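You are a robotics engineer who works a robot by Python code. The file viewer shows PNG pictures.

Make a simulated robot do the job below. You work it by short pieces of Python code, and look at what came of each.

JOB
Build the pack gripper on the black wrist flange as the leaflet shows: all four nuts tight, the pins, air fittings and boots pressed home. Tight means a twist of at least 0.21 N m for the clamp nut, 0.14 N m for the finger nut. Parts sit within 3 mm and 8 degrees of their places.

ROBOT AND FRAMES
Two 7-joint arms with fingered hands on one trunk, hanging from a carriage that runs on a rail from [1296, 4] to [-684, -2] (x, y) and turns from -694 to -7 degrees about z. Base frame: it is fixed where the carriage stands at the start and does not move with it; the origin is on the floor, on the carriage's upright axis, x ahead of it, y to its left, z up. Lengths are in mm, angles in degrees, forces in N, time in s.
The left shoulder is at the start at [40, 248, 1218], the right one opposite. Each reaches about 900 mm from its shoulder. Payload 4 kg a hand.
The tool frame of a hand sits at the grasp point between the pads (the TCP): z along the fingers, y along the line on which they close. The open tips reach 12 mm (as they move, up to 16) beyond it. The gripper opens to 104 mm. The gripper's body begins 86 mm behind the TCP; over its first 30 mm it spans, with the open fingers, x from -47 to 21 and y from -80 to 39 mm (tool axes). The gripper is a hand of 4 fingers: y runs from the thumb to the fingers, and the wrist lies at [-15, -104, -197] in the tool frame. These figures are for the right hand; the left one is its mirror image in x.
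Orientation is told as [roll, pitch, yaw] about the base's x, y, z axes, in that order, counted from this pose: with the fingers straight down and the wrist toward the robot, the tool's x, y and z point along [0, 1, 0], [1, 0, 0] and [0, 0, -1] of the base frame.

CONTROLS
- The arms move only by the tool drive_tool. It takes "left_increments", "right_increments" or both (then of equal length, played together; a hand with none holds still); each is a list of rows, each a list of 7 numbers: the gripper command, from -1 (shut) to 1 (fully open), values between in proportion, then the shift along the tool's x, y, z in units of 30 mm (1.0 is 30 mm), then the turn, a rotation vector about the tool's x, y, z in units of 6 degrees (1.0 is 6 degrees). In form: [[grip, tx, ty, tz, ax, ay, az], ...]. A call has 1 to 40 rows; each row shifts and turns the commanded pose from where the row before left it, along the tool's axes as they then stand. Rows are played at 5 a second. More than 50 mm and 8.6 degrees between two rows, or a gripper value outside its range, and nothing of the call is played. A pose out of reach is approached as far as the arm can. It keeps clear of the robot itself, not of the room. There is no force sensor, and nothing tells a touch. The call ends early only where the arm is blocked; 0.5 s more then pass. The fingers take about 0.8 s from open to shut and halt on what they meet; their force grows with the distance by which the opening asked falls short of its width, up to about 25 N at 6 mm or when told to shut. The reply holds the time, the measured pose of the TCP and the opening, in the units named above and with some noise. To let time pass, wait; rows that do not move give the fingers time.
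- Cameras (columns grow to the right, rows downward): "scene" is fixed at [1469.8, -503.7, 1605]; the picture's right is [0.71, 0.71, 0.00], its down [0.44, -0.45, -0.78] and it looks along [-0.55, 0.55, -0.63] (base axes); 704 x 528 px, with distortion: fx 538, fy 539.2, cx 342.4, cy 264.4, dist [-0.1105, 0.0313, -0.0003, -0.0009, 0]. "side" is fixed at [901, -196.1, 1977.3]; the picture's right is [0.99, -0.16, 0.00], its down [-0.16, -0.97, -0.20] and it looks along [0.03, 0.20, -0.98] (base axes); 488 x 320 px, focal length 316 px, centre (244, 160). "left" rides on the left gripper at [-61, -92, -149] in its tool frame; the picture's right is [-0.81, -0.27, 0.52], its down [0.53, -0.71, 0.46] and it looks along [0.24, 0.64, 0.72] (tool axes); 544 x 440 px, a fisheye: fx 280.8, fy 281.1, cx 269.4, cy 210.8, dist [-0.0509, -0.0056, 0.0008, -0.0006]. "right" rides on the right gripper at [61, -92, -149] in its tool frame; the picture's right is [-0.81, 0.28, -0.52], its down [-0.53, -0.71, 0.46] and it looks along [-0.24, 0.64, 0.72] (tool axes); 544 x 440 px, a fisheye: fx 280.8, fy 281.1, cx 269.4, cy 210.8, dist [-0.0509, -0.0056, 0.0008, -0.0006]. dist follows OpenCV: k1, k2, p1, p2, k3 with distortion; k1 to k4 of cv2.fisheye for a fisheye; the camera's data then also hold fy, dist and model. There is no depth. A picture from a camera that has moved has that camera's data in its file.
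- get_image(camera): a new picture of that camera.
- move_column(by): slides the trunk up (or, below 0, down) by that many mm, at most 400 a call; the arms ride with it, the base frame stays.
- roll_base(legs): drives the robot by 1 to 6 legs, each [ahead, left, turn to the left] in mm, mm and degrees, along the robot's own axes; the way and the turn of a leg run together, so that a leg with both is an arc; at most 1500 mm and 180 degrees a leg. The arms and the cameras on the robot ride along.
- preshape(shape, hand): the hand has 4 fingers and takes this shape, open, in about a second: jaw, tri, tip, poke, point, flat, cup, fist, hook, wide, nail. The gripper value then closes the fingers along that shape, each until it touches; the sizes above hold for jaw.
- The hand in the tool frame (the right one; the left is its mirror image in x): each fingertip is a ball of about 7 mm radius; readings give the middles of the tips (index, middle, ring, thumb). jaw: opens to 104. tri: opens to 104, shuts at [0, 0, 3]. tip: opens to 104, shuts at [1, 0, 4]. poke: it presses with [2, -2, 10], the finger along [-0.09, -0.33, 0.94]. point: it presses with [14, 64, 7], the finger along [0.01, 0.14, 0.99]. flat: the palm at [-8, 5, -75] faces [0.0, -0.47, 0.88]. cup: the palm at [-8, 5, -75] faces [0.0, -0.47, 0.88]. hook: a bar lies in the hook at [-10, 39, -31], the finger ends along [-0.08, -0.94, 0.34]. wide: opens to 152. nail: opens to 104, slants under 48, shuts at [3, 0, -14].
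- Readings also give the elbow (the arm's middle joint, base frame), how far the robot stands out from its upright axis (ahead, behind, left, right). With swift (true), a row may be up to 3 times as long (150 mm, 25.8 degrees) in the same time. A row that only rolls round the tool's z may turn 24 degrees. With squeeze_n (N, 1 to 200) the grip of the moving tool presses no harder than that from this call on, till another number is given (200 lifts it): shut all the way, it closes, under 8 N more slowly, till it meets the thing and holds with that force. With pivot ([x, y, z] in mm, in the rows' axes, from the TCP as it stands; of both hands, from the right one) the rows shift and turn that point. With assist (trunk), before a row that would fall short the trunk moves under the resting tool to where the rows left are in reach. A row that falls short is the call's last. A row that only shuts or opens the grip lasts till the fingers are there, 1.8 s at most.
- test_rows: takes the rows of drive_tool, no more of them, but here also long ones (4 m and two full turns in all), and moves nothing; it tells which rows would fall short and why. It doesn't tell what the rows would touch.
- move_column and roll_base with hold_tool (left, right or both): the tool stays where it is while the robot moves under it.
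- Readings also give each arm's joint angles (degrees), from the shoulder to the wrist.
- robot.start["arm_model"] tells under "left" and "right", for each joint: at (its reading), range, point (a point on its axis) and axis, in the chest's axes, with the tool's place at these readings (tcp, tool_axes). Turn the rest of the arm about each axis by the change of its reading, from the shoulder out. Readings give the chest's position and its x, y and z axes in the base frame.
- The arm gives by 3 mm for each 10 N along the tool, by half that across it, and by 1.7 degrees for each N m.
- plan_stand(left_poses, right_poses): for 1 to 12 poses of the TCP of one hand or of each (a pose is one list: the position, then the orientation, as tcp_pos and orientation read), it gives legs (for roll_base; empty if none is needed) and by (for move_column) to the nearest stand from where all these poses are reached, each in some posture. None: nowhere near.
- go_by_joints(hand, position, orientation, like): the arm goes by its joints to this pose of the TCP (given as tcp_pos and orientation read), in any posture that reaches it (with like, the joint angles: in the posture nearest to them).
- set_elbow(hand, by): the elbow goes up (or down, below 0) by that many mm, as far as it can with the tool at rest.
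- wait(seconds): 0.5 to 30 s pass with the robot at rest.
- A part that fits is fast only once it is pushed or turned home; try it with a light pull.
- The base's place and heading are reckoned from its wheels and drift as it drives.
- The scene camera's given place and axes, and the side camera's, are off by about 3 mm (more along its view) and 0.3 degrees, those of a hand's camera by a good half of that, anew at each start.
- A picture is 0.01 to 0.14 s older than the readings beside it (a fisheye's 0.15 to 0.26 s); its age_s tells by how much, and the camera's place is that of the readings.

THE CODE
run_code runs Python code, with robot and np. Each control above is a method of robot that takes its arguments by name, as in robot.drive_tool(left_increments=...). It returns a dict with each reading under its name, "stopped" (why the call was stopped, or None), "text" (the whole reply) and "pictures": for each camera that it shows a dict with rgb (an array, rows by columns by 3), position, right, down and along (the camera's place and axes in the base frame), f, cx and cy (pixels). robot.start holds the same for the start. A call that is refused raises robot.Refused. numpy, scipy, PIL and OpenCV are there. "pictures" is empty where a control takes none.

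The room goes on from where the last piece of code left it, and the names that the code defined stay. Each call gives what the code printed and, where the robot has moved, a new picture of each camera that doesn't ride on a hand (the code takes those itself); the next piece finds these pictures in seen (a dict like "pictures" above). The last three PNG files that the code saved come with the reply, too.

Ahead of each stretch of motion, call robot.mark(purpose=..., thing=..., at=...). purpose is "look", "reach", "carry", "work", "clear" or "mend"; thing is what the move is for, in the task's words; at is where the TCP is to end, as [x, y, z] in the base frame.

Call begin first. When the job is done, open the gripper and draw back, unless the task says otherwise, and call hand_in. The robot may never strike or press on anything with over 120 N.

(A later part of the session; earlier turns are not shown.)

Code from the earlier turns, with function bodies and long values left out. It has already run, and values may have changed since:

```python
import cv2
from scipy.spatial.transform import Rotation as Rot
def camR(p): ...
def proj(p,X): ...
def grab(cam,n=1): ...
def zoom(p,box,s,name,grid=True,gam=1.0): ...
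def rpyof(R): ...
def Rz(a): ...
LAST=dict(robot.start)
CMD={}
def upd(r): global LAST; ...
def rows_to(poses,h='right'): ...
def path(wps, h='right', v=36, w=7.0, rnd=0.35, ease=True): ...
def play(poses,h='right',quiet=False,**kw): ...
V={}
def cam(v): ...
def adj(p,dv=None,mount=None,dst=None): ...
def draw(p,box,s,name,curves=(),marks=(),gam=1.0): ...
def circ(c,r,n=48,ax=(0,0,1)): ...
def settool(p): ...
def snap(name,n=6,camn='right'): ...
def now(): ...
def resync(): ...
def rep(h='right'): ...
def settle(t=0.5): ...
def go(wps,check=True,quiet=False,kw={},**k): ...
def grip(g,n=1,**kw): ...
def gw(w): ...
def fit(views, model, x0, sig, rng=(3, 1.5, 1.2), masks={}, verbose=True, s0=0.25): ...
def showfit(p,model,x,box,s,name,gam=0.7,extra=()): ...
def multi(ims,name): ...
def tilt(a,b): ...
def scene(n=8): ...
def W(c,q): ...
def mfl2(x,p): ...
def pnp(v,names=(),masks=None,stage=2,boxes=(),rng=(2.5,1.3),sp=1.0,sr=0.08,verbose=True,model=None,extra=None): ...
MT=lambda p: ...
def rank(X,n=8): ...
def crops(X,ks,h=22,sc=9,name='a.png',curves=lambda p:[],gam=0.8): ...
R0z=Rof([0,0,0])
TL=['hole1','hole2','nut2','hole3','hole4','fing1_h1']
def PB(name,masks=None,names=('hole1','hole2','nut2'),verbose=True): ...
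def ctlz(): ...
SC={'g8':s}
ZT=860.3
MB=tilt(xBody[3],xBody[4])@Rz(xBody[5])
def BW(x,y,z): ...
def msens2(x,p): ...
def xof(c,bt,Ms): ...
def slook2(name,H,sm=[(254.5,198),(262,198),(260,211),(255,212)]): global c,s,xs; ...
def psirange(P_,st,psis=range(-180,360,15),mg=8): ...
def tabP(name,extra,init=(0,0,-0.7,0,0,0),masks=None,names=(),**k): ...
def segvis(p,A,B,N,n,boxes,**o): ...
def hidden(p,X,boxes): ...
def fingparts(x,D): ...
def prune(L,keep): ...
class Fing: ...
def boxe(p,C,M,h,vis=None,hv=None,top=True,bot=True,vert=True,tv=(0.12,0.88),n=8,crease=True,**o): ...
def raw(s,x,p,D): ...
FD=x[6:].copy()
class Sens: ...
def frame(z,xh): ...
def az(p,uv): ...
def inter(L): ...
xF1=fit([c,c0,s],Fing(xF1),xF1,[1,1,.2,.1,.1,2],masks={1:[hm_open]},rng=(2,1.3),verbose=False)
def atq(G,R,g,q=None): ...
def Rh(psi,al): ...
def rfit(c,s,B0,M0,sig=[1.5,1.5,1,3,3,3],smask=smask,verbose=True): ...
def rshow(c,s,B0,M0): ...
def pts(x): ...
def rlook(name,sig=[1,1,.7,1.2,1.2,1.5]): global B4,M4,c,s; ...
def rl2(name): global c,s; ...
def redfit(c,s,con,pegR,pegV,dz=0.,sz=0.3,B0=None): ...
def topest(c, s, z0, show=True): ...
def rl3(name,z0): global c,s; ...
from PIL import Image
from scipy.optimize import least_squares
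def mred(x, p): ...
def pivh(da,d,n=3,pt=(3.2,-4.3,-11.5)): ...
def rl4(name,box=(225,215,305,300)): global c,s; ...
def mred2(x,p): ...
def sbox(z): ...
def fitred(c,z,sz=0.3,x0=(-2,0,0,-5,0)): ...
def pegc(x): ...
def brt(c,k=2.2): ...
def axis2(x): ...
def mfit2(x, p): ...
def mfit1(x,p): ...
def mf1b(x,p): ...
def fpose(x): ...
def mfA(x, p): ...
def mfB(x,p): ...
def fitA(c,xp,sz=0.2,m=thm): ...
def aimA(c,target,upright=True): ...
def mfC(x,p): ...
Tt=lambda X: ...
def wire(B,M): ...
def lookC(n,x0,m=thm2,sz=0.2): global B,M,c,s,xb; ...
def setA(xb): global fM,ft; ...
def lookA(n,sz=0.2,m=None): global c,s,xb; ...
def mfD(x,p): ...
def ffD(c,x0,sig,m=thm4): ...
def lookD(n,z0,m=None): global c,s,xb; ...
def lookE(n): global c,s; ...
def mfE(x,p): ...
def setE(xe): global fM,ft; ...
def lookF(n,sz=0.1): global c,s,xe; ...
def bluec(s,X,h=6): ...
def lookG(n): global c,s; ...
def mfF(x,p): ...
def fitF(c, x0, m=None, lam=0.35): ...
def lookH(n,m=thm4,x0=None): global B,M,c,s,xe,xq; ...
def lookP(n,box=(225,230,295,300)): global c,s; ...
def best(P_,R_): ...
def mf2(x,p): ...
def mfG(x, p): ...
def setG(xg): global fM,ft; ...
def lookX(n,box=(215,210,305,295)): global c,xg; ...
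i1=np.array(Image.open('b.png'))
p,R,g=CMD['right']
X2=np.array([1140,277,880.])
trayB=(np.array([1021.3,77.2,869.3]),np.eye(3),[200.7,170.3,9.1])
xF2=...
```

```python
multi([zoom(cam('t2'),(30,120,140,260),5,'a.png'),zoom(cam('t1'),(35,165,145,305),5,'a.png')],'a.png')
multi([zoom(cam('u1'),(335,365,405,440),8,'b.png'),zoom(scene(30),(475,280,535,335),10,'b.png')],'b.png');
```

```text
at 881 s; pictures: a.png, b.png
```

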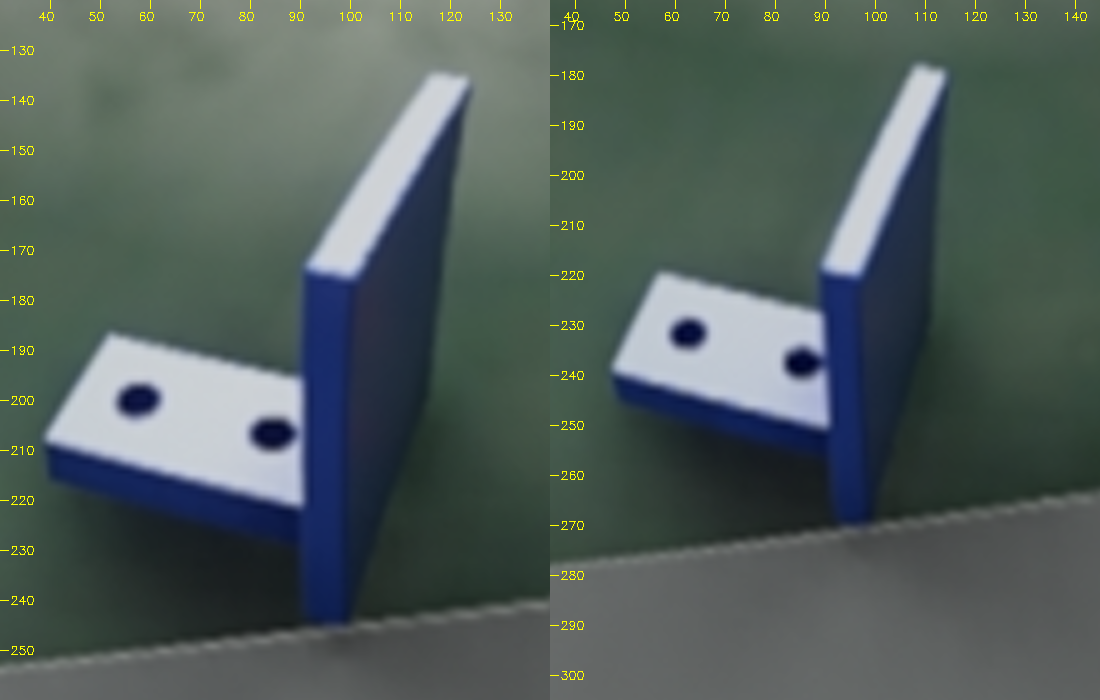

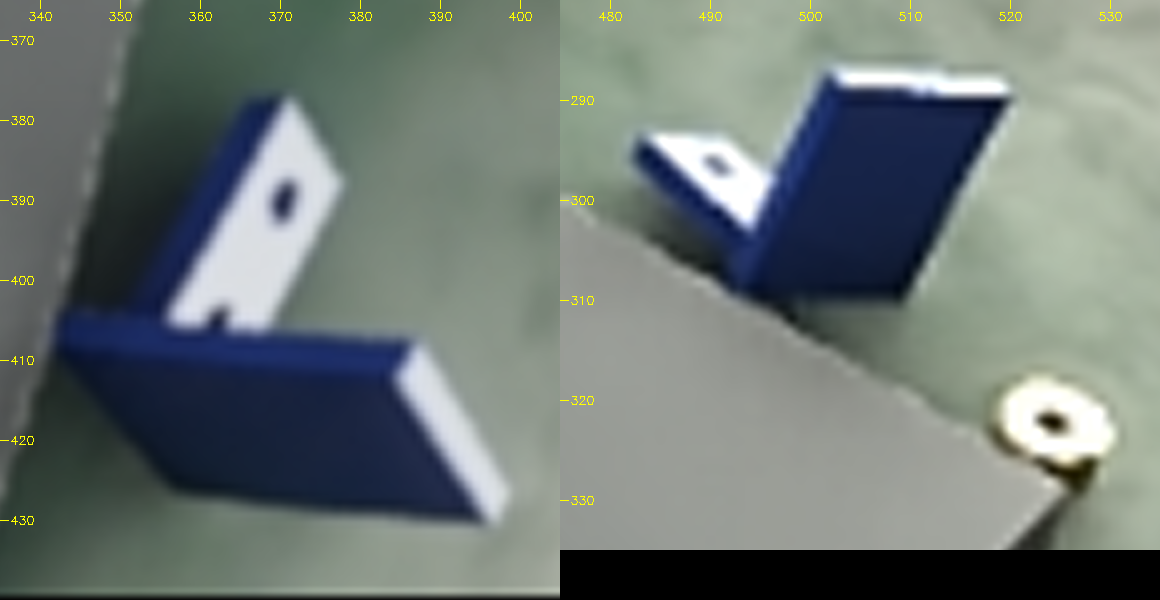

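```python
Pm=dict(a=(-11.23,-11.94,6.09),b=(-11.23,11.94,6.09),h1=(0,0,6.09),h2=(21.84,0,6.09),t1=(33.91,-23.36,49.24),t2=(40.17,-23.36,49.24),t3=(33.91,23.36,49.24),t4=(40.17,23.36,49.24),b4=(40.17,23.36,0))
s=scene(30)
obs=[(cam('t2'),dict(a=(38.5,208),b=(51.7,186.3),h1=(57.6,200),h2=(84.5,206.6),t1=(91,173.6),t2=(101.3,175.5),t3=(116.3,134.3),t4=(124.3,135.7),b4=(115.7,200))),
(cam('t1'),dict(a=(47.3,239),b=(57,219.2),h1=(62.6,231.6),h2=(85.3,237.5),t1=(89.3,219),t2=(97.3,220.2),t3=(108.3,177.8),t4=(114.5,179.3),b4=(111.3,229))),
(cam('u1'),dict(a=(371,377),b=(378,387.5),h1=(370.4,390),t1=(386.8,407.5),t2=(384,412),t3=(399,427),t4=(396,431),b4=(356.5,426.3))),
(s,dict(a=(483.5,293.6),h1=(490.7,296.4),t2=(503,288.5),t4=(520.3,289.3),b4=(509.3,310.3)))]
def res(x):
    M,O,_=fingparts(x,FD);return np.concatenate([(proj(p,O+M@np.array(Pm[k]))[0]-uv) for p,d in obs for k,uv in d.items()])
r=least_squares(res,[1118,284,868,-15,0,-17]);xF2=r.x;print(xF2,np.round(r.fun,1))
mF=Fing(xF2,occ=[trayB]);xF2=fit([cam(k) for k in('t1','t2','t3')]+[s],mF,xF2,[3,3,3,3,3,3],rng=(2,1.3),verbose=False);print(xF2)
M,O,Bx=fingparts(xF2,FD);print(M)
for q in ((-11.23,-11.94,0),(-11.23,11.94,0),(33.9,-23.36,0),(40.17,-23.36,0),(33.9,23.36,0),(40.17,23.36,0),(37,0,49.24)): print(q,O+M@np.array(q))
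crops(X2,['t2','t3','t1','u1'],h=70,sc=2.2,name='a.png',curves=lambda p:[q[0] for q in Fing(xF2,occ=[trayB])(xF2,p)])
```

```text
[1118.52  281.85  867.05  -22.36    3.18  -22.66] [ 0.3  0.   0.5  0.5  0.6  0.2  0.4  0.4  0.4  0.2  0.9  0.7  0.1  0.9  0.8  1.4  1.1 -1.4 -1.1 -0.2 -1.  -0.2 -0.5 -0.  -0.5  0.  -0.9 -0.9 -0.2 -0.  -0.8  0.2  0.4  0.4  0.1 -0.8  0.3 -0.5 -0.2
 -0.   0.2 -0.1  0.7 -0.7  0.8  0.2 -0.2 -1.3  0.4 -0.5  0.2  0.4 -0.1 -0.4  0.2  0.1  1.  -0.1  0.1  0.4  0.4  0. ]
[1118.58  281.66  867.34  -22.02    2.79  -22.49]
[[ 0.93  0.37  0.05]
 [-0.36  0.85  0.37]
 [ 0.1  -0.36  0.93]]
(-11.23, -11.94, 0) [1103.72  275.55  870.57]
(-11.23, 11.94, 0) [1112.64  295.92  861.87]
(33.9, -23.36, 0) [1141.26  249.42  879.22]
(40.17, -23.36, 0) [1147.07  247.15  879.85]
(33.9, 23.36, 0) [1158.71  289.28  862.19]
(40.17, 23.36, 0) [1164.52  287.    862.82]
(37, 0, 49.24) [1155.2   286.68  916.61]
at 881 s; pictures: a.png
```

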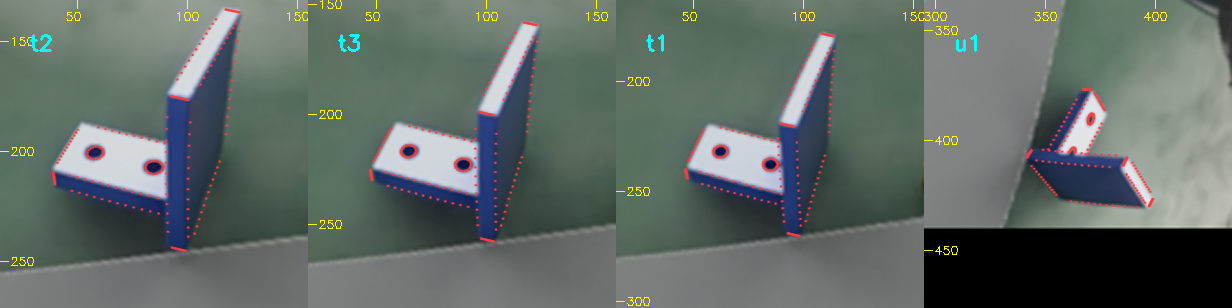

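```python
Gf=O+M@[37.04,0,39.5]-[0,0,1.3]
for k in (0,6,10,14,18,22):
    Rp=M@Rh(0,22-k);Tp=Gf-Rp@np.array([0,0,3.]);b=best(Tp,Rp);b2=best(BW(-13,0,41+42),Rh(0.66,22-k))
    print(k,np.round(rpyof(Rp)),None if b is None else (np.round(b[:7]),round(b[10])),'| mount',None if b2 is None else (np.round(b2[:7]),round(b2[10])))
print(LAST['trunk travel left (down, up)'],LAST['left_tcp_pos'],LAST['left_elbow'])
```

```text
0 [  1.  -6. -21.] (array([ 40., -12., -89.,  33.,  11., -81., 130.]), 11) | mount (array([-41.,   5., -83.,  89., -83., -89., 137.]), 25)
6 [ -5.  -6. -21.] None | mount (array([-43.,   2., -80.,  88., -81., -90., 131.]), 23)
10 [ -9.  -6. -21.] None | mount (array([-42.,   1., -81.,  88., -79., -94., 127.]), 21)
14 [-13.  -6. -21.] None | mount (array([-44.,  -2., -78.,  87., -80., -94., 123.]), 21)
18 [-17.  -6. -21.] None | mount (array([-47.,  -4., -75.,  86., -81., -94., 120.]), 19)
22 [-21.  -6. -21.] None | mount (array([-45.,  -6., -75.,  85., -79., -97., 117.]), 17)
[-662.0, 101.0] [1141.0, 403.0, 1489.2] [777.0, 365.0, 1287.7]
at 881 s; pictures: none, as the robot has not moved
```

```python
robot.mark(purpose='clear',thing='air fitting',at=[712,28,1050])
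p,R,g=CMD['right'];Rp=M@Rh(0,22);Gf=O+M@[37.04,0,38.5]-[0,0,1.3];Tp=Gf-Rp@np.array([0,0,3.]);print(Tp)
play([(p,R,gw(20))],quiet=True,squeeze_n=200)
robot.mark(purpose='reach',thing='blue finger',at=[round(v) for v in Tp])
wps=[(p+[0,0,45],R,gw(24)),(np.array([900,70,1070.]),Rh(20,0),gw(34)),(Tp+[-15,-15,85],Rp,gw(34)),(Tp-Rp[:,2]*32,Rp,gw(34))]
ps=path(wps,v=38,w=7);print(len(ps),robot.test_rows(right_increments=rows_to(ps+[(Tp,Rp,gw(34))]))['text'][:300])
go(wps,v=38,w=7);settle(0.9);snap('y1',8);c=cam('y1')
draw(c,(0,0,544,440),2,'a.png',[q[0] for q in Fing(xF2,occ=[trayB])(xF2,c)],gam=0.8);
```

```text
[1154.44  282.72  908.35]
18 every row is in reach
right fingertips at the last pose, as now bent (base frame): [[1172.0, 284.0, 908.0], [1165.0, 267.0, 908.0], [1131.0, 263.0, 965.0], [1136.0, 288.0, 905.0]]
t 886.7 tcp [1150.21  284.89  942.19] rpy [  0.32  -6.1  -21.42] err [-1.16  1.28  2.  ] [-0.33 -0.3  -0.04] w 32.3 q [27.8, -10.2, -59.5, 46.7, -20.1, -89.0, 117.5] Lelb [776.9, 365.3, 1286.0] chest z 1539.8
  tips [[9.6, 23.6, 4.4], [-8.1, 23.9, 4.4], [-24.9, -7.4, -55.5], [-1.1, -24.9, 3.8]]
at 888 s; pictures: scene, side, a.png
```

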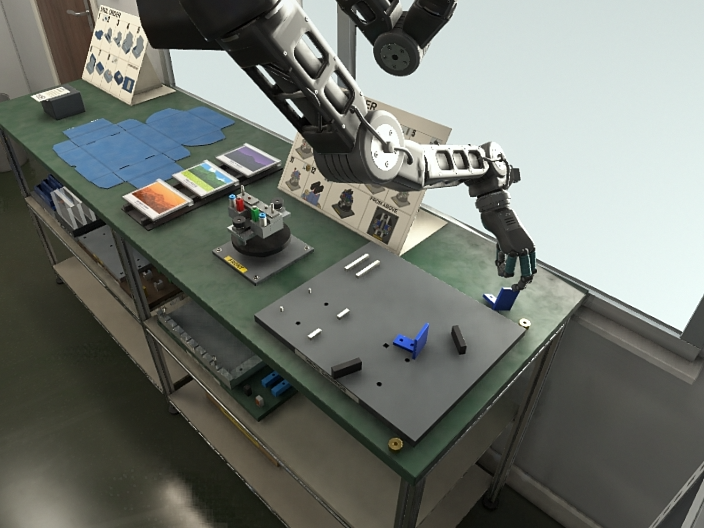

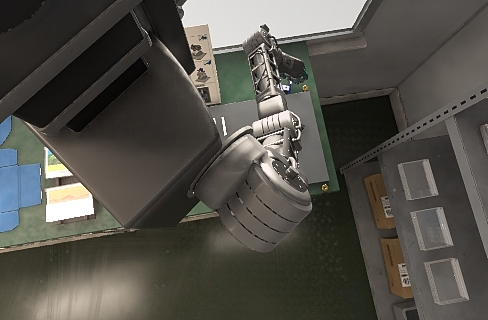

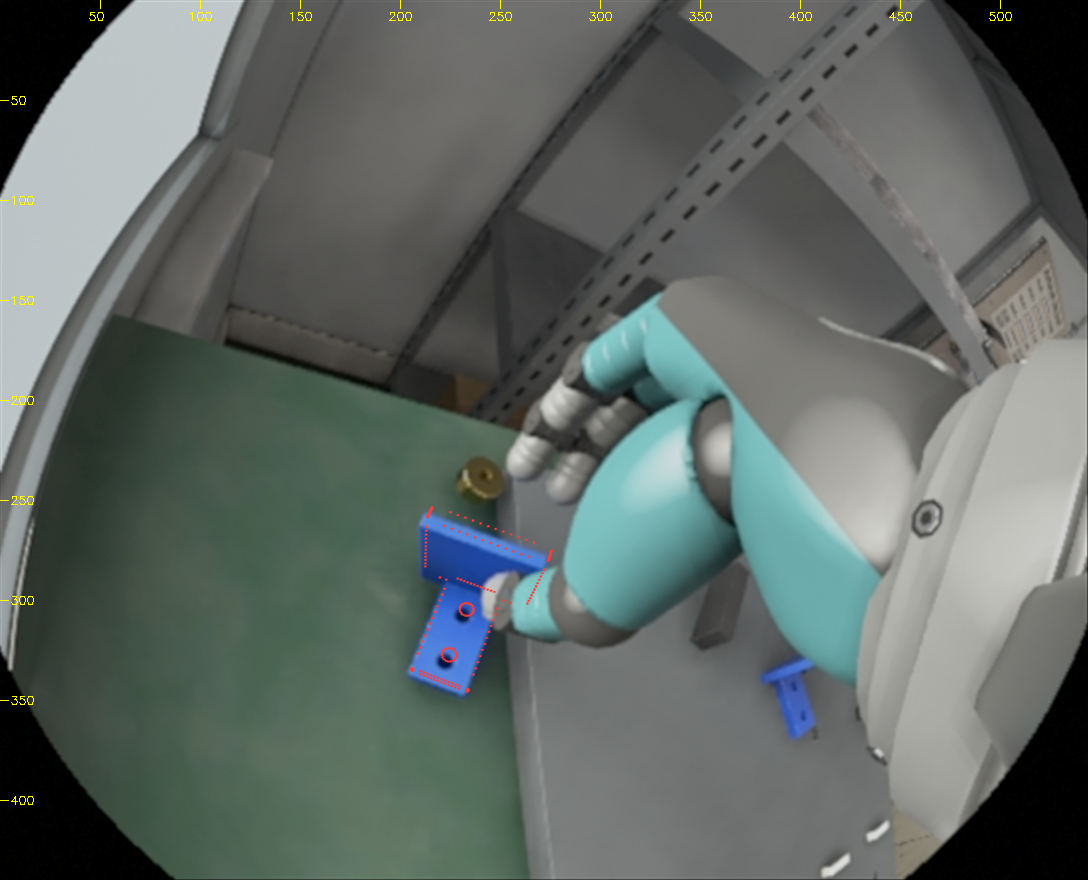

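```python
hm_y=[(250,242),(255,222),(290,165),(340,135),(544,170),(544,440),(440,440),(300,330),(240,318),(238,290),(255,283),(280,280),(272,252)]
x0=xF2+[0,0,-1.3,0,0,0];x0[:2]+=[-1,1]
def fitFing(c,x0,sig,m,occ=(),rng=(4,2.5,1.3),verbose=False):
    x=np.array(x0,float)
    for r_ in (rng[:2],rng[1:]):
        mF=Fing(x,occ=list(occ));xn=fit([c],mF,x,sig,rng=r_,masks={0:[m]},verbose=verbose);x=xn
    return x
xf=fitFing(c,x0,[3,3,1.0,1,1,1],hm_y,[trayB],verbose=True)
M,O,Bx=fingparts(xf,FD);print('grip point in tool',c['R'].T@(O+M@[37.04,0,38.5]-c['tcp']),np.round(c['R'].T@M,3))
for q in ((-11.23,11.94,0),(33.9,23.36,0),(40.17,-23.36,0)): print(O+M@np.array(q))
showfit(c,Fing(xf,occ=[trayB]),xf,(195,245,295,355),8,'b.png',gam=0.7);
```

```text
fit [1115.79  283.19  866.62  -22.55    2.69  -22.28] sd [0.14 0.22 0.43 0.34 0.27 0.26] n [12, 8, 8, 12, 12, 12, 12, 12, 6, 12, 12, 2, 12, 0, 20, 20] med|r| [0.31, 0.35, 0.17, 0.04, 1.29, 1.27, 0.02, 0.94, 0.28, 0.16, 0.17, 0.08, 0.26, None, 0.2, 0.12]
fit [1115.63  283.32  867.14  -23.22    2.92  -22.23] sd [0.15 0.24 0.46 0.3  0.32 0.27] n [12, 8, 8, 12, 5, 7, 12, 12, 5, 12, 12, 2, 12, 0, 20, 20] med|r| [0.31, 0.3, 0.22, 0.06, 1.48, 1.05, 0.06, 0.18, 0.9, 0.2, 0.12, 0.17, 0.5, None, 0.22, 0.13]
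grip point in tool [ 1.77 -0.91 35.69] [[ 0.    0.92  0.39]
 [ 1.   -0.   -0.  ]
 [ 0.    0.39 -0.92]]
[1109.6   297.44  861.4 ]
[1155.7   291.    861.68]
[1144.31  249.19  880.24]
at 888 s; pictures: b.png
```

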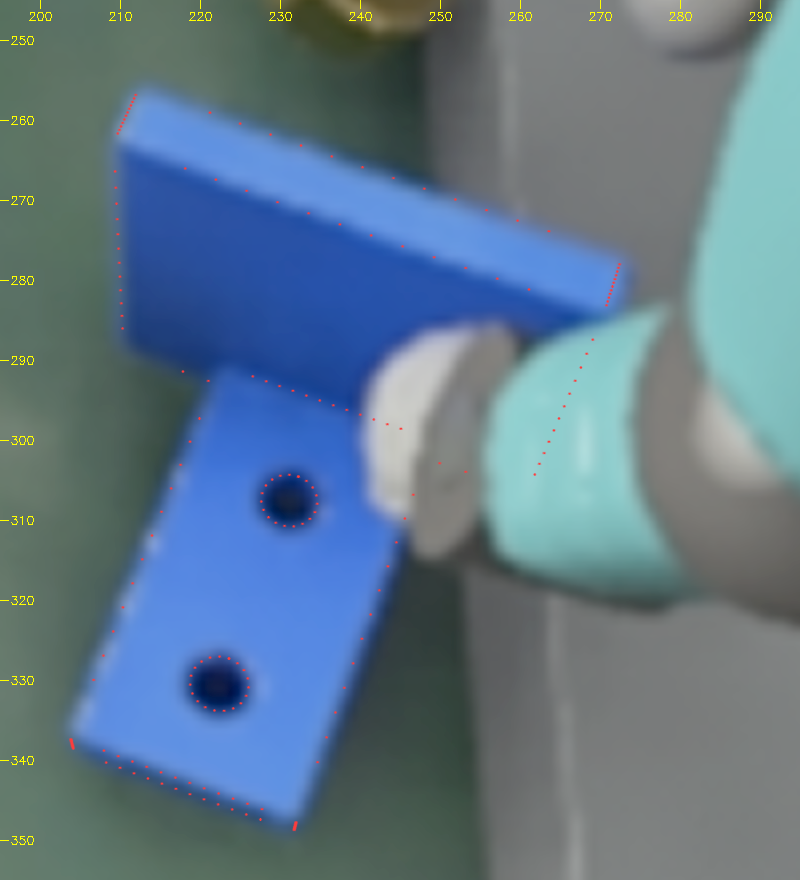

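```python
p,R,g=CMD['right'];pt=p+R@np.array([1.8,-0.4,32.7])
go([(pt,R,gw(22))],v=10,quiet=True);settle(0.8);snap('y2',8);c0=c;c=cam('y2')
hm_y2=[(250,246),(252,228),(290,165),(340,135),(544,170),(544,440),(440,440),(300,330),(242,308),(242,282),(255,275),(280,272),(272,258)]
xf=fitFing(c,xf,[2,2,1.0,1,1,1],hm_y2,[trayB])
M,O,Bx=fingparts(xf,FD);print(xf,'grip point in tool',c['R'].T@(O+M@[37.04,0,38.5]-c['tcp']),np.round(c['R'].T@M,3),LAST['right_fingertips'])
showfit(c,Fing(xf,occ=[trayB]),xf,(205,215,325,345),7,'b.png',gam=0.7);
```

```text
[1116.49  283.27  866.78  -23.39    3.23  -22.89] grip point in tool [ 0.29 -0.28  3.71] [[-0.01  0.92  0.39]
 [ 1.    0.    0.  ]
 [ 0.    0.39 -0.92]] [[8.9, 18.1, 4.1], [-8.4, 17.6, 4.3], [-24.8, -6.1, -54.8], [-0.1, -19.0, 3.3]]
at 890 s; pictures: scene, side, b.png
```

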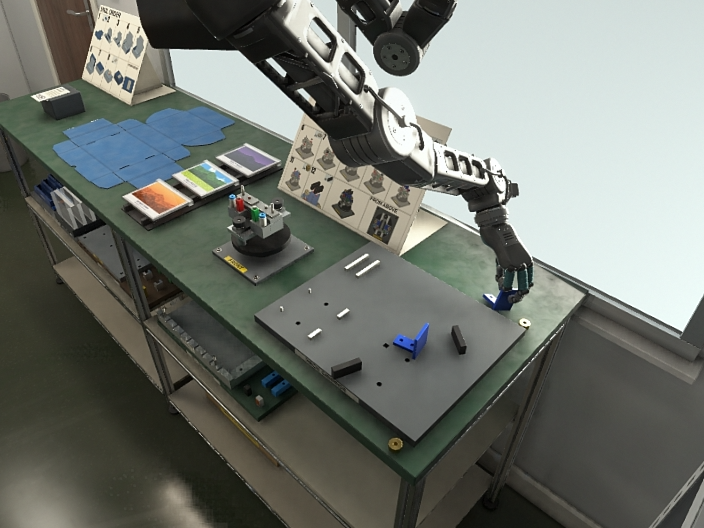

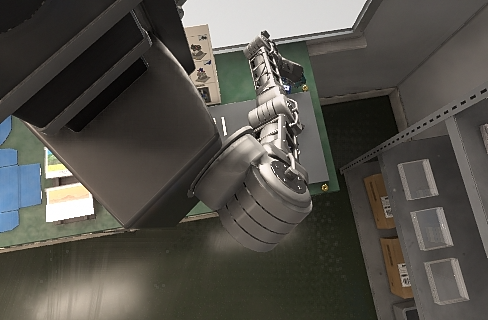

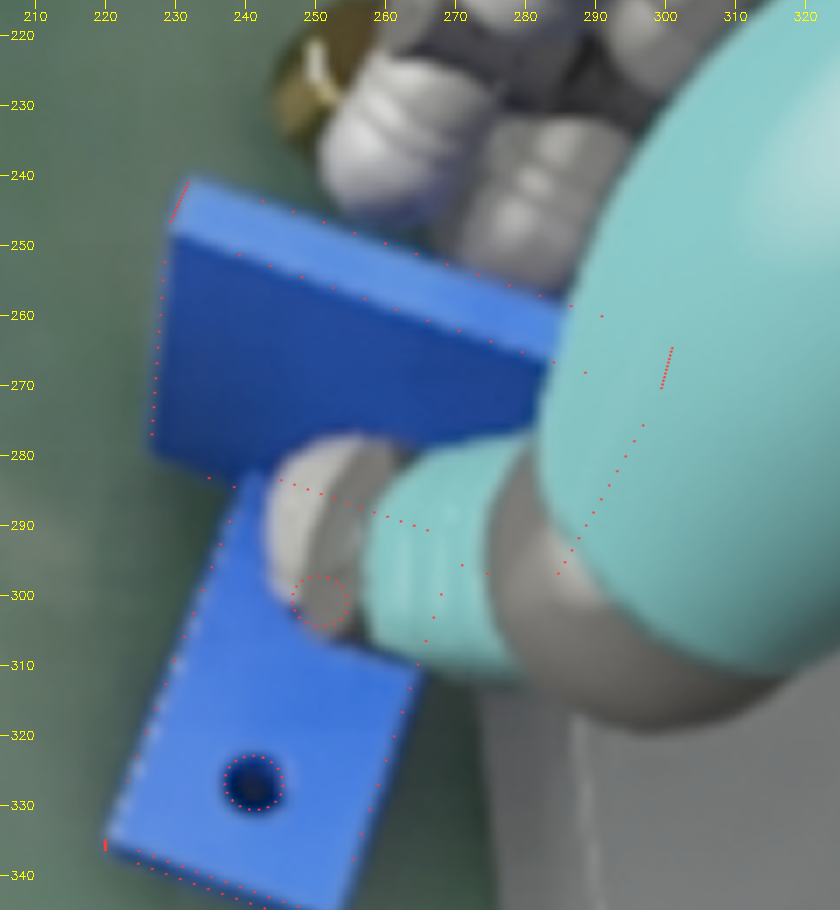

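```python
def intool(c,xf):
    M,O,_=fingparts(xf,FD);return c['R'].T@(O-c['tcp']),c['R'].T@M
def fromtool(c,Ot,Mt):
    O=W(c,Ot);M=c['R']@Mt
    r=least_squares(lambda a:(tilt(a[0],a[1])@Rz(a[2])-M).ravel(),[0,0,np.degrees(np.arctan2(M[1,0],M[0,0]))]);return np.r_[O,r.x]
Ot,Mt=intool(c,xf)
grip(-1,1,squeeze_n=7);settle(0.6);print(LAST['right_fingertips'],LAST['right_grip_width'])
robot.mark(purpose='carry',thing='blue finger',at=[648,54,1032])
p,R,g=CMD['right']
play([(p+[0,0,z],R,g) for z in (3,9,17,27)],quiet=True);settle(0.7);snap('y3',8);c=cam('y3')
hm_y3=[(244,252),(246,232),(290,165),(340,135),(544,170),(544,440),(440,440),(300,325),(246,296),(244,268),(255,262),(280,262),(272,262)]
xf=fitFing(c,fromtool(c,Ot,Mt),[2,2,2,3,3,3],hm_y3);Ot2,Mt2=intool(c,xf);print(Ot,Ot2,np.degrees(Rot.from_matrix(Mt2@Mt.T).as_rotvec()),LAST['right_fingertips'],LAST['right_grip_width'])
showfit(c,Fing(xf),xf,(205,215,325,355),6,'b.png',gam=0.7);
```

```text
[[8.6, 5.5, 4.3], [-8.4, 5.7, 3.9], [-25.7, -7.2, -62.1], [-0.4, -10.4, 3.0]] 1.2
[-14.62 -37.45  39.07] [-15.5  -35.28  39.76] [-1.44  1.8  -4.07] [[8.6, 5.5, 4.3], [-8.4, 5.7, 3.9], [-25.7, -3.9, -65.6], [-0.4, -10.4, 3.0]] 1.1
at 894 s; pictures: scene, side, b.png
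```

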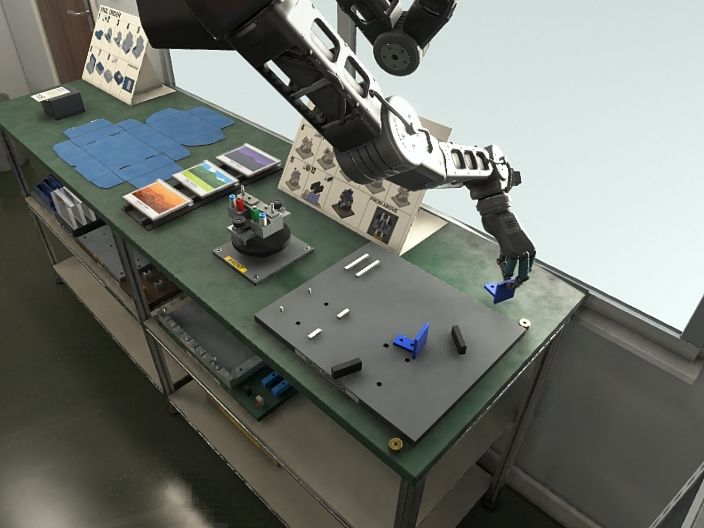

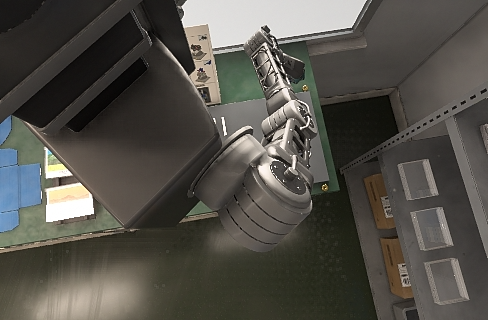

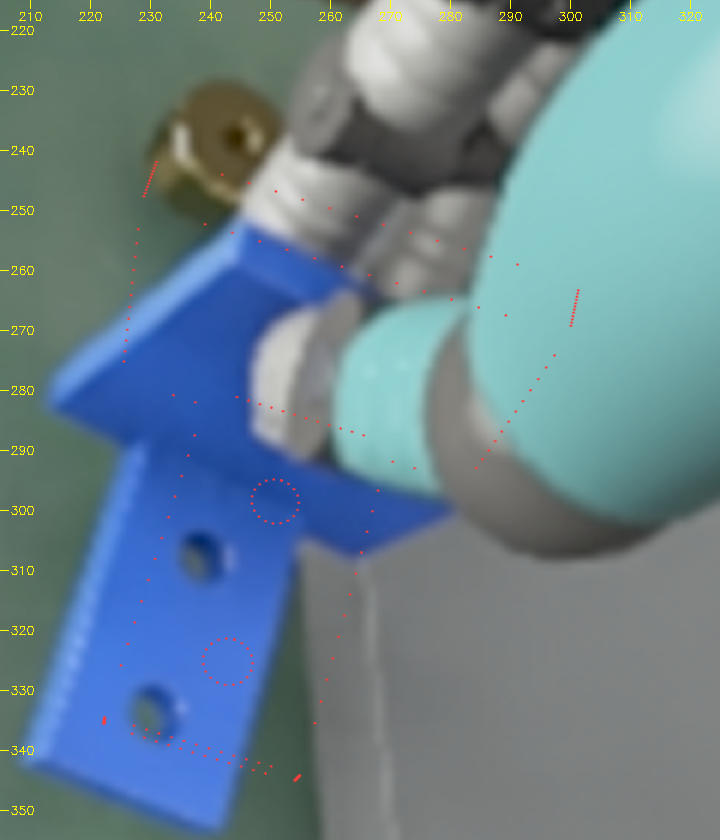

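```python
Pm.update(b3=(33.91,23.36,0),b1=(33.91,-23.36,0))
d=dict(t3=(244.5,258.5),t4=(246,251),b3=(212.5,282),b1=(265,308.5),h2=(238.5,307.7),h1=(230.5,333.8),b=(212,341.5),a=(241.5,354))
def res(x):
    M,O,_=fingparts(x,FD);return np.concatenate([(proj(c,O+M@np.array(Pm[k]))[0]-uv) for k,uv in d.items()])
r=least_squares(res,xf*[1,1,1,0,0,1]);print(r.x,np.round(r.fun,1))
hm_y3=[(244,250),(246,232),(290,165),(340,135),(544,170),(544,440),(440,440),(300,312),(260,296),(245,291),(245,270),(255,263),(264,261)]
xf=fitFing(c,r.x,[3,3,3,3,3,3],hm_y3,rng=(2.5,2,1.3));Ot,Mt=intool(c,xf);print(xf,Ot,np.round(Mt,3))
print('tips in the part frame',[Mt.T@(np.array(t)-Ot) for t in np.array(LAST['right_fingertips'])[[0,1,3]]])
showfit(c,Fing(xf),xf,(205,235,305,360),7,'b.png',gam=0.7);
```

```text
[1110.87  292.42  891.06   -0.33   -1.97  -19.32] [-0.6  0.1  0.6 -0.4  0.6  0.6 -0.7 -0.6  0.4  0.1  0.4  0.2 -0.7  0.2 -0.1 -0.2]
[1110.68  292.08  890.35    1.19    0.51  -19.21] [ -8.19 -45.66  42.82] [[ 0.03  1.   -0.01]
 [ 0.99 -0.03  0.12]
 [ 0.12 -0.02 -0.99]]
tips in the part frame [array([46.72, 15.79, 44.17]), array([46.29, -1.2 , 44.82]), array([30.48,  7.33, 43.67])]
at 894 s; pictures: b.png
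```

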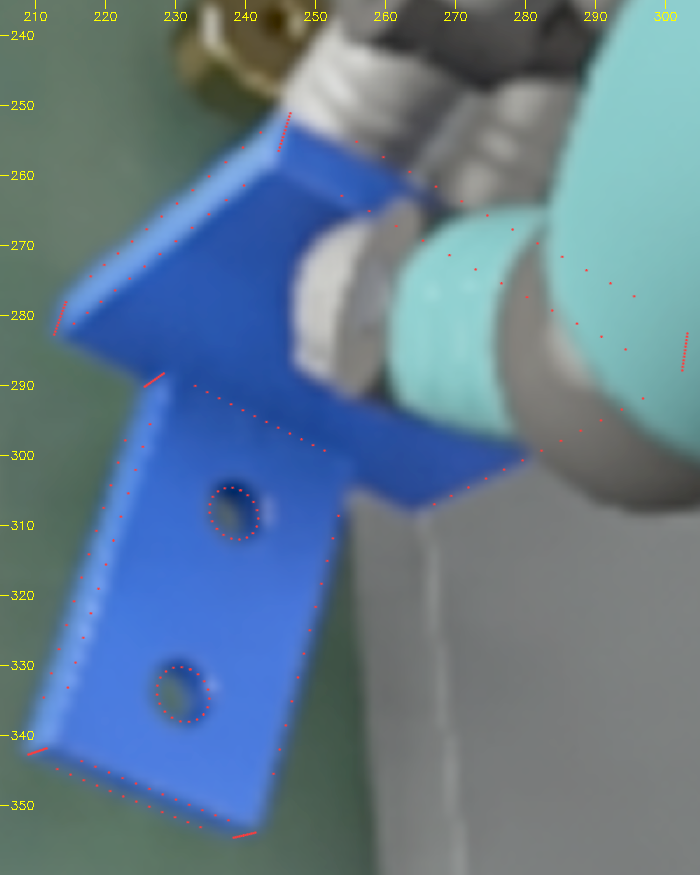

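```python
robot.mark(purpose='mend',thing='blue finger',at=[1154,215,926])
p,R,g=CMD['right']
go([(p+[0,-20,4],R,g),(p+[0,-68,3],R,g),(p+[0,-68,-7],R,g)],v=14,quiet=True);settle(0.8);snap('y4',8)
TL0=list(TL)
c=tabP('y4',MT,masks=[hm_y3,[(205,345),(210,278),(245,248),(300,300),(245,358)]])
xf=fitFing(c,fromtool(c,Ot,Mt),[3,3,3,3,3,3],hm_y3,rng=(2.5,2,1.3));print(xf,intool(c,xf)[0],now()[0]-ctlz(),LAST['right_fingertips'])
s=scene(30)
multi([showfit(c,Fing(xf),xf,(205,235,305,360),5,'b.png',gam=0.7),showfit(s,Fing(xf),xf,(455,280,515,340),10,'b.png',gam=0.7)],'b.png');
```

```text
y4 dv [ 0.8  -0.8   0.17 -0.   -0.    0.  ] sd [1.18 0.52 1.55] edges 31 0.11 pts {} tcp [1154.23  215.53  931.13] rpy [  0.16  -6.   -21.39]
[1113.36  223.02  883.84    0.69    0.01  -19.67] [ -8.05 -45.51  42.75] [ 0.59 -0.2   0.56] [[8.6, 5.5, 4.3], [-8.4, 5.7, 3.9], [-25.7, -3.9, -65.6], [-0.4, -10.4, 3.0]]
at 896 s; pictures: scene, side, b.png
```

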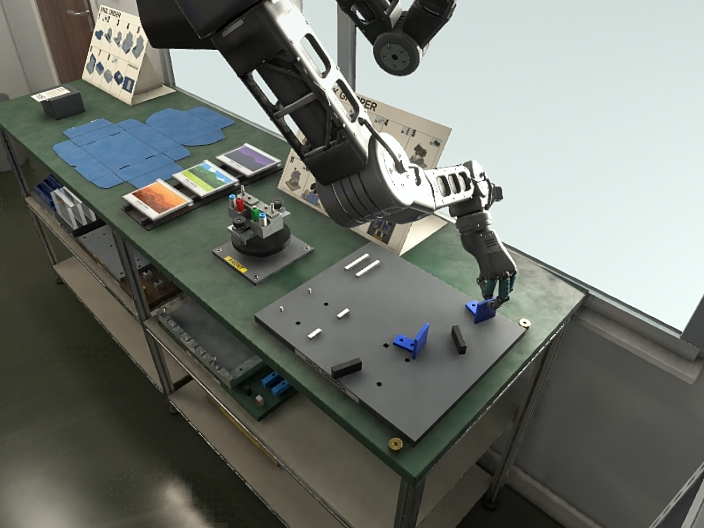

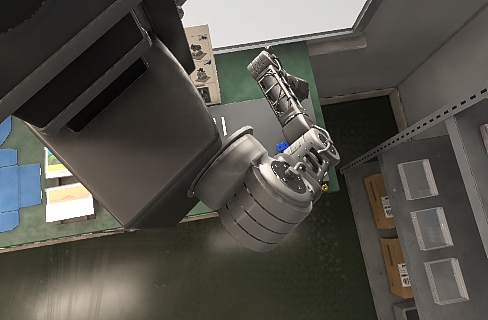

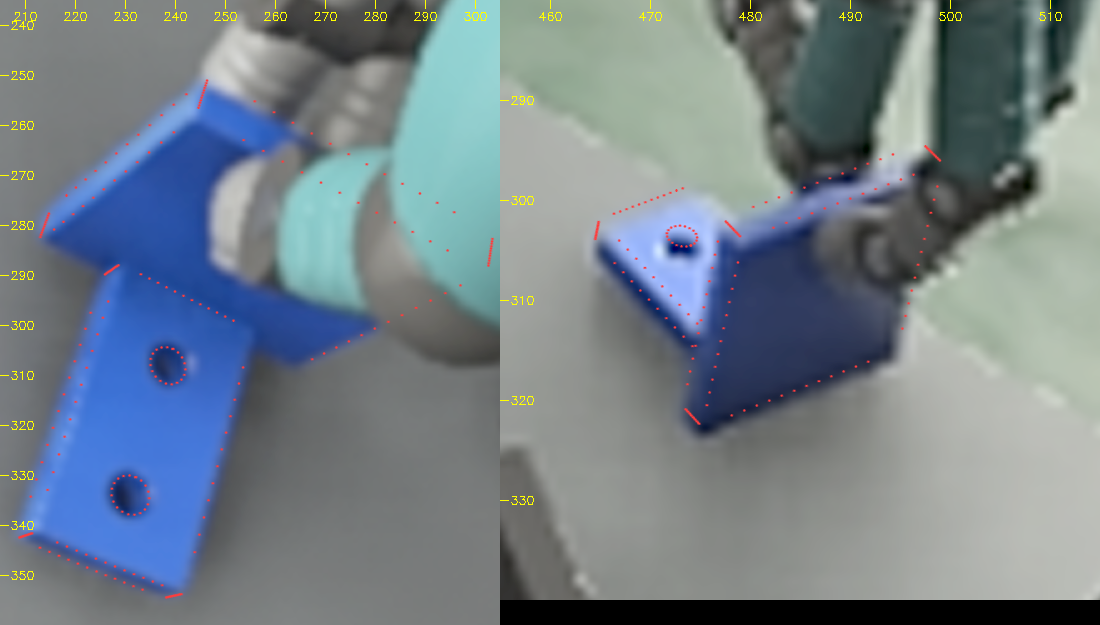

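```python
p,R,g=CMD['right'];off=p-c['tcp']
play([(p+[0,0,-2],R,g),(p+[0,0,-3.8],R,g),(p+[0,0,-3.8],R,g)],quiet=True)
play([(p+[0,0,-3.8],R,gw(12)),(p+[0,0,-3.8],R,gw(20))],quiet=True,squeeze_n=200)
xf=np.r_[xf[:2]+[1.0,-0.8],878.6,0,0,xf[5]];M,O,_=fingparts(xf,FD);Rv=M@R0z;T=O+M@[37.04,0,37.5]-Rv@np.array([0,-1.0,3.5])
robot.mark(purpose='reach',thing='blue finger',at=[round(v) for v in T])
go([(T+off,Rv,gw(20))],v=5,w=3,quiet=True);settle(0.8);snap('y5',8);c=cam('y5')
xf=fitFing(c,xf,[2,2,1.0,0.5,0.5,2],hm_y2);M,O,Bx=fingparts(xf,FD);print(xf,'grip point in tool',c['R'].T@(O+M@[37.04,0,37.5]-c['tcp']),np.round(c['R'].T@M,3),LAST['right_fingertips'])
showfit(c,Fing(xf),xf,(205,215,325,355),6,'b.png',gam=0.7);
```

```text
[1112.25  225.08  879.38   -0.48    0.34  -19.54] grip point in tool [ 0.76 -1.77  1.22] [[ 0.    1.    0.  ]
 [ 1.   -0.    0.01]
 [ 0.01  0.   -1.  ]] [[8.4, 16.8, 4.4], [-8.5, 16.5, 4.3], [-25.2, -6.6, -56.3], [-0.1, -17.9, 2.8]]
at 900 s; pictures: scene, side, b.png
```

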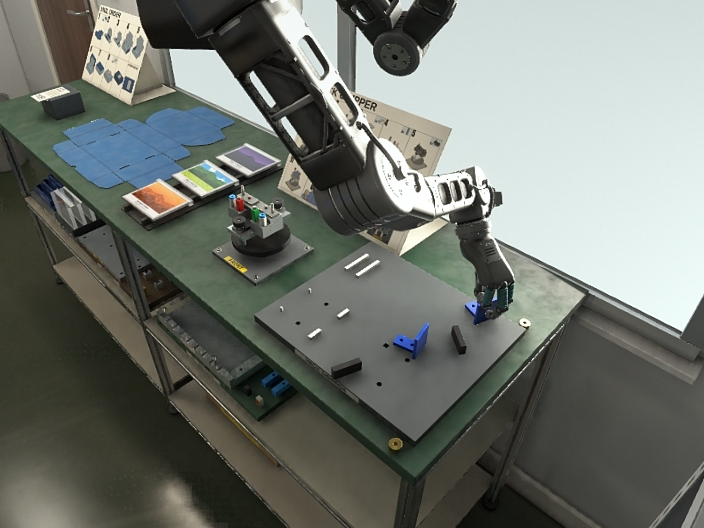

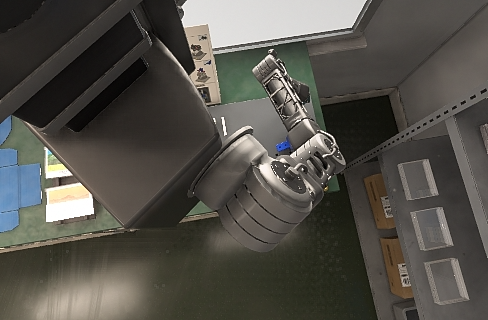

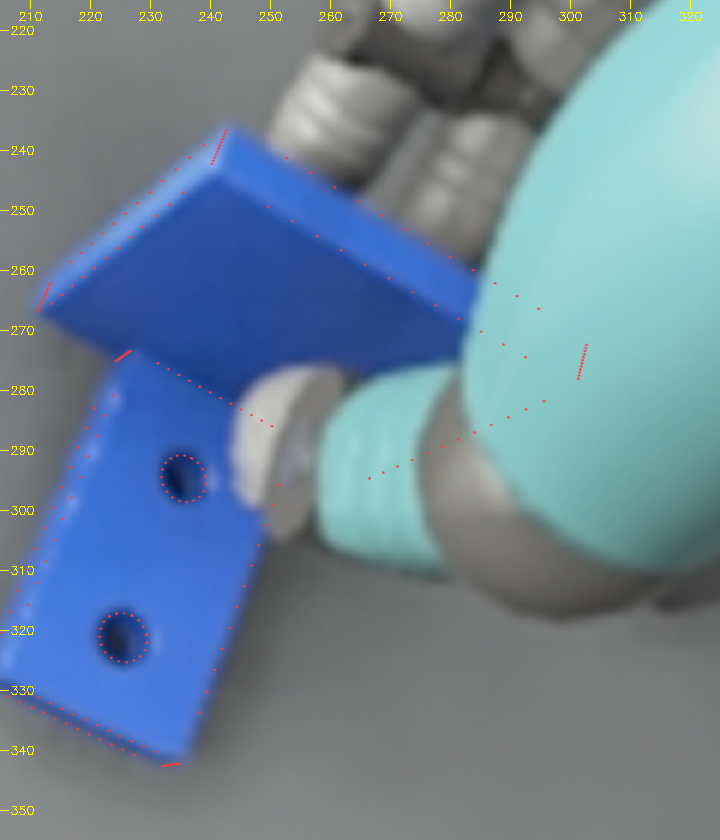

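```python
grip(-1,1,squeeze_n=7);settle(0.6);snap('y6',8);c=cam('y6')
hm_y4=[(244,250),(246,232),(290,165),(340,135),(544,170),(544,440),(440,440),(300,312),(260,297),(245,292),(245,270),(255,263),(282,263),(284,250),(262,240)]
xf=fitFing(c,xf,[2,2,1.0,1,1,2],hm_y4);Ot,Mt=intool(c,xf);print(xf,Ot,LAST['right_fingertips'])
JL=BW(-50,0,41);JR=BW(50,0,41);ML=MB;MR=MB@Rz(180)
robot.mark(purpose='carry',thing='blue finger',at=[648,55,1030])
Rt=ML@Mt.T;T=JL+[0,0,23.6+9]-Rt@Ot;print(T,rpyof(Rt));p,R,g=CMD['right']
go([(p+[0,0,18],R,g)],v=8,quiet=True)
go([(p+[-20,-15,95],R,g),(np.array([880,100,1085.]),Rh(-8,0),g),(T+[25,0,22],Rt,g),(T,Rt,g)],v=34,w=6);settle(0.9)
def lookB(n,J,MJ,m,occ=(),box=(195,215,315,350),sbox=None,rng=(3,2,1.3)):
    global c,s,xf
    snap(n,8);c0=cam(n);x0=fromtool(c0,Ot,Mt);M_,O_,B_=fingparts(x0,FD)
    hulls=[[tuple(u) for u in cv2.convexHull(proj(c0,np.array([C+Mm@((np.array(h)+1.5)*[i,j,k]) for i in(1,-1) for j in(1,-1) for k in(1,-1)])).astype(np.float32))[:,0]] for C,Mm,h in B_]
    c=PB(n,masks=[m]+hulls,names=(),verbose=True);s=scene(30);SC[n]=s
    xf=fitFing(c,fromtool(c,Ot,Mt),[2,2,0.3,1,1,2],m,rng=rng)
    M,O,_=fingparts(xf,FD);print('hole',O-J,'inner hole',O+M@[21.84,0,0]-(J+MJ@[22,0,0]),'rot',np.degrees(Rot.from_matrix(M@MJ.T).as_rotvec()),'read-ctl',now()[0]-ctlz(),LAST['right_fingertips'])
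    u=proj(s,O+M@[20,0,20])[0].astype(int)
    multi([showfit(c,Fing(xf),xf,box,5,'b.png',gam=0.7,extra=[(circ(J+[0,0,23.6],2.5,16),(0,255,255))]),showfit(s,Fing(xf),xf,(u[0]-22,u[1]-24,u[0]+22,u[1]+24),14,'b.png',gam=0.7)],'b.png')
lookB('y7',JL,ML,hm_y4)
```

```text
[1110.74  226.54  879.89    0.99    0.17  -19.81] [  1.38 -41.    37.79] [[8.9, 7.7, 3.4], [-7.4, 5.6, 4.0], [-25.1, -6.2, -64.3], [0.0, -11.1, 2.1]]
[ 651.22   54.89 1062.52] [-1.19 -0.99  0.82]
t 908.0 tcp [ 732.36   85.78 1180.9 ] rpy [-38.28 -26.96  39.65] err [ 81.14  30.89 118.37] [-25.63 -36.4   27.85] w 0.0 q [-38.8, -4.9, -84.8, 87.8, -72.6, -108.7, 114.7] Lelb [778.0, 363.4, 1287.0] chest z 1541.8
  tips [[9.0, 2.6, 4.1], [-9.3, 2.3, 2.7], [-25.3, -3.6, -64.9], [-0.2, -5.2, 2.2]]
Traceback (most recent call last):
  File "code398", line 18, in <module>
    lookB('y7',JL,ML,hm_y4)
    ~~~~~^^^^^^^^^^^^^^^^^^
  File "code398", line 13, in lookB
    c=PB(n,masks=[m]+hulls,names=(),verbose=True);s=scene(30);SC[n]=s
  File "code155", line 5, in PB
    pnp(name,[],masks=m,boxes=PLB,rng=(5,3,1.5),sp=2.5,verbose=False,init=[0,0.3,-0.7,-0.03,0.03,0]);ini=DV[name].copy();ini[3:]=[-0.03,0.03,0]
    ~~~^^^^^^^^^^^^^^^^^^^^^^^^^^^^^^^^^^^^^^^^^^^^^^^^^^^^^^^^^^^^^^^^^^^^^^^^^^^^^^^^^^^^^^^^^^^^^
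  File "code50", line 3, in mfl2
    cx,cy,zt,r,th,yaw,hx0,hx1,zb,sp,rs,hy0,di,lx0,lx1,ly0,ly1,hy1=x;M=Rz(yaw);c=np.array([cx,cy,0]);out=[];o=p.get('o0',p['position'])
    ^^^^^^^^^^^^^^^^^^^^^^^^^^^^^^^^^^^^^^^^^^^^^^^^^^^^^^^^^^^^^
ValueError: not enough values to unpack (expected 18, got 3)
at 909 s; pictures: scene, side
```

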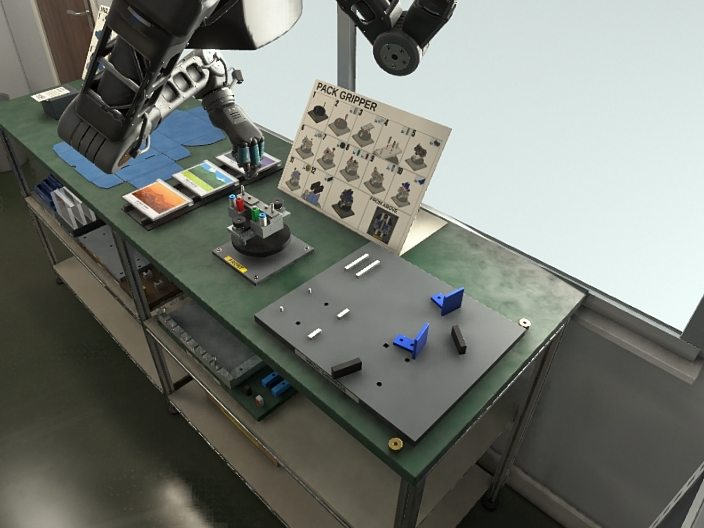

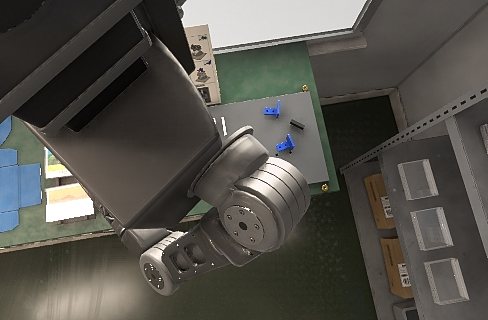

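```python
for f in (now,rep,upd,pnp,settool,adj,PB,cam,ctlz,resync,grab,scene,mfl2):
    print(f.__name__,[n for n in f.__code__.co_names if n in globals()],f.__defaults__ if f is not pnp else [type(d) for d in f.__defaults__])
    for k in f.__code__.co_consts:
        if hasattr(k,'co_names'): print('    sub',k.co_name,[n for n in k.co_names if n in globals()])
print(LAST['right_tcp_pos'],LAST['right_orientation'],LAST['text'][:1500])
```

```text
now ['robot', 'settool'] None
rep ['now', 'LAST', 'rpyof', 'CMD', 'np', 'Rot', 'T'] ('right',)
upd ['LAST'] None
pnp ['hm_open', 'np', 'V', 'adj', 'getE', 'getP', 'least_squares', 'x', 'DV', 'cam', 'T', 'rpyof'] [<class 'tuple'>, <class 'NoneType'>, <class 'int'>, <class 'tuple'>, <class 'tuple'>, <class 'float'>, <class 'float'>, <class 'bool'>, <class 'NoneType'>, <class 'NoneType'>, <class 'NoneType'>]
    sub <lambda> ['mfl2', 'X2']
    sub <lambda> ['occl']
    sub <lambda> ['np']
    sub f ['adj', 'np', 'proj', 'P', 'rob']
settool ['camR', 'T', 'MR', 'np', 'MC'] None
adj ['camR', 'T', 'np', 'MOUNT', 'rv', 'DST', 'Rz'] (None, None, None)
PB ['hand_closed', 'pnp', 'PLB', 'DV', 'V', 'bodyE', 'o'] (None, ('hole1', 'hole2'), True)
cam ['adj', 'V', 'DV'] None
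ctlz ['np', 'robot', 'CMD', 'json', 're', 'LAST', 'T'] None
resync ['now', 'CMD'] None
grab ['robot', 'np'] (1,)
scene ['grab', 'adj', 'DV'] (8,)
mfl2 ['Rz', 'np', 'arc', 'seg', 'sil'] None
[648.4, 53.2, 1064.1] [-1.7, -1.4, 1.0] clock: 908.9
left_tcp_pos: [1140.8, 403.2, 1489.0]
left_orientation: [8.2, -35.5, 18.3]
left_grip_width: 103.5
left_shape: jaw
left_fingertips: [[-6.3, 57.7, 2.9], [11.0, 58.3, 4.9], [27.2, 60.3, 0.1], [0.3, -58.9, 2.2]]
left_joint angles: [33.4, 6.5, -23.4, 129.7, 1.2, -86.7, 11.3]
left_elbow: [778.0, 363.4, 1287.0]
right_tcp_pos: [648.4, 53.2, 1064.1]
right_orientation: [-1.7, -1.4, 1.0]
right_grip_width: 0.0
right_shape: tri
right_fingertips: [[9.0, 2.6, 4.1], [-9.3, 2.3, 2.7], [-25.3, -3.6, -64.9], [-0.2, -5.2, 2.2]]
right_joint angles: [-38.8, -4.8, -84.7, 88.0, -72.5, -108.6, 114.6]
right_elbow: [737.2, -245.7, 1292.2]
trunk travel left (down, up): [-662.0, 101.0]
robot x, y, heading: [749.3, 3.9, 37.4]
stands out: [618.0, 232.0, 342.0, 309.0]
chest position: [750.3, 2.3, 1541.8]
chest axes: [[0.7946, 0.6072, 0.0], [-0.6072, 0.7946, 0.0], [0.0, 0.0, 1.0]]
at 909 s; pictures: none, as the robot has not moved
```

```python
MRJ=MR.copy();MR=V['y5']['R'].T@camR(V['y5']);print(MR,np.abs(MR-V['u10']['R'].T@camR(V['u10'])).max());print(now()[0],rpyof(now()[1]))
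for k,v in list(globals().items()):
    try:
        if isinstance(v,(list,tuple,np.ndarray)) and len(v) in(11,12,13,14,15,16,17,18,19,20) and np.ndim(v)==1 and np.asarray(v,float)[0]>500: print(k,np.round(np.asarray(v,float),2))
    except Exception: pass
import dis
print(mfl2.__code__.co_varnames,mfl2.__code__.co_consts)
```

```text
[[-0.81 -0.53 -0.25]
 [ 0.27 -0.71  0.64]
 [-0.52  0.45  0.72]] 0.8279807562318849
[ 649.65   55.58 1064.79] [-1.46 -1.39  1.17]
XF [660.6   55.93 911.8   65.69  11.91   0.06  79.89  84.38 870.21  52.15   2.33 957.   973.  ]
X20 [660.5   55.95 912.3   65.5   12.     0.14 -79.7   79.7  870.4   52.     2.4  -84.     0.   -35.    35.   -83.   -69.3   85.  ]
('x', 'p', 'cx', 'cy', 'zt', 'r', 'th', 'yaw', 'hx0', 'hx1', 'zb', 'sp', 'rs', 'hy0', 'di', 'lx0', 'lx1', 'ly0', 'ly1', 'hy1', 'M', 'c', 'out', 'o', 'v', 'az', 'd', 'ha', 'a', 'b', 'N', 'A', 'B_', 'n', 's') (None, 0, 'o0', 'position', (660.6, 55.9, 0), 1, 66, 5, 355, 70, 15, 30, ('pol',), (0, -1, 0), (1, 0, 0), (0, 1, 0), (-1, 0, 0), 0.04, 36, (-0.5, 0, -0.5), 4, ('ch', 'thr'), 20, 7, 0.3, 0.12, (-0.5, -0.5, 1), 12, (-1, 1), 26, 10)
at 909 s; pictures: none, as the robot has not moved
```

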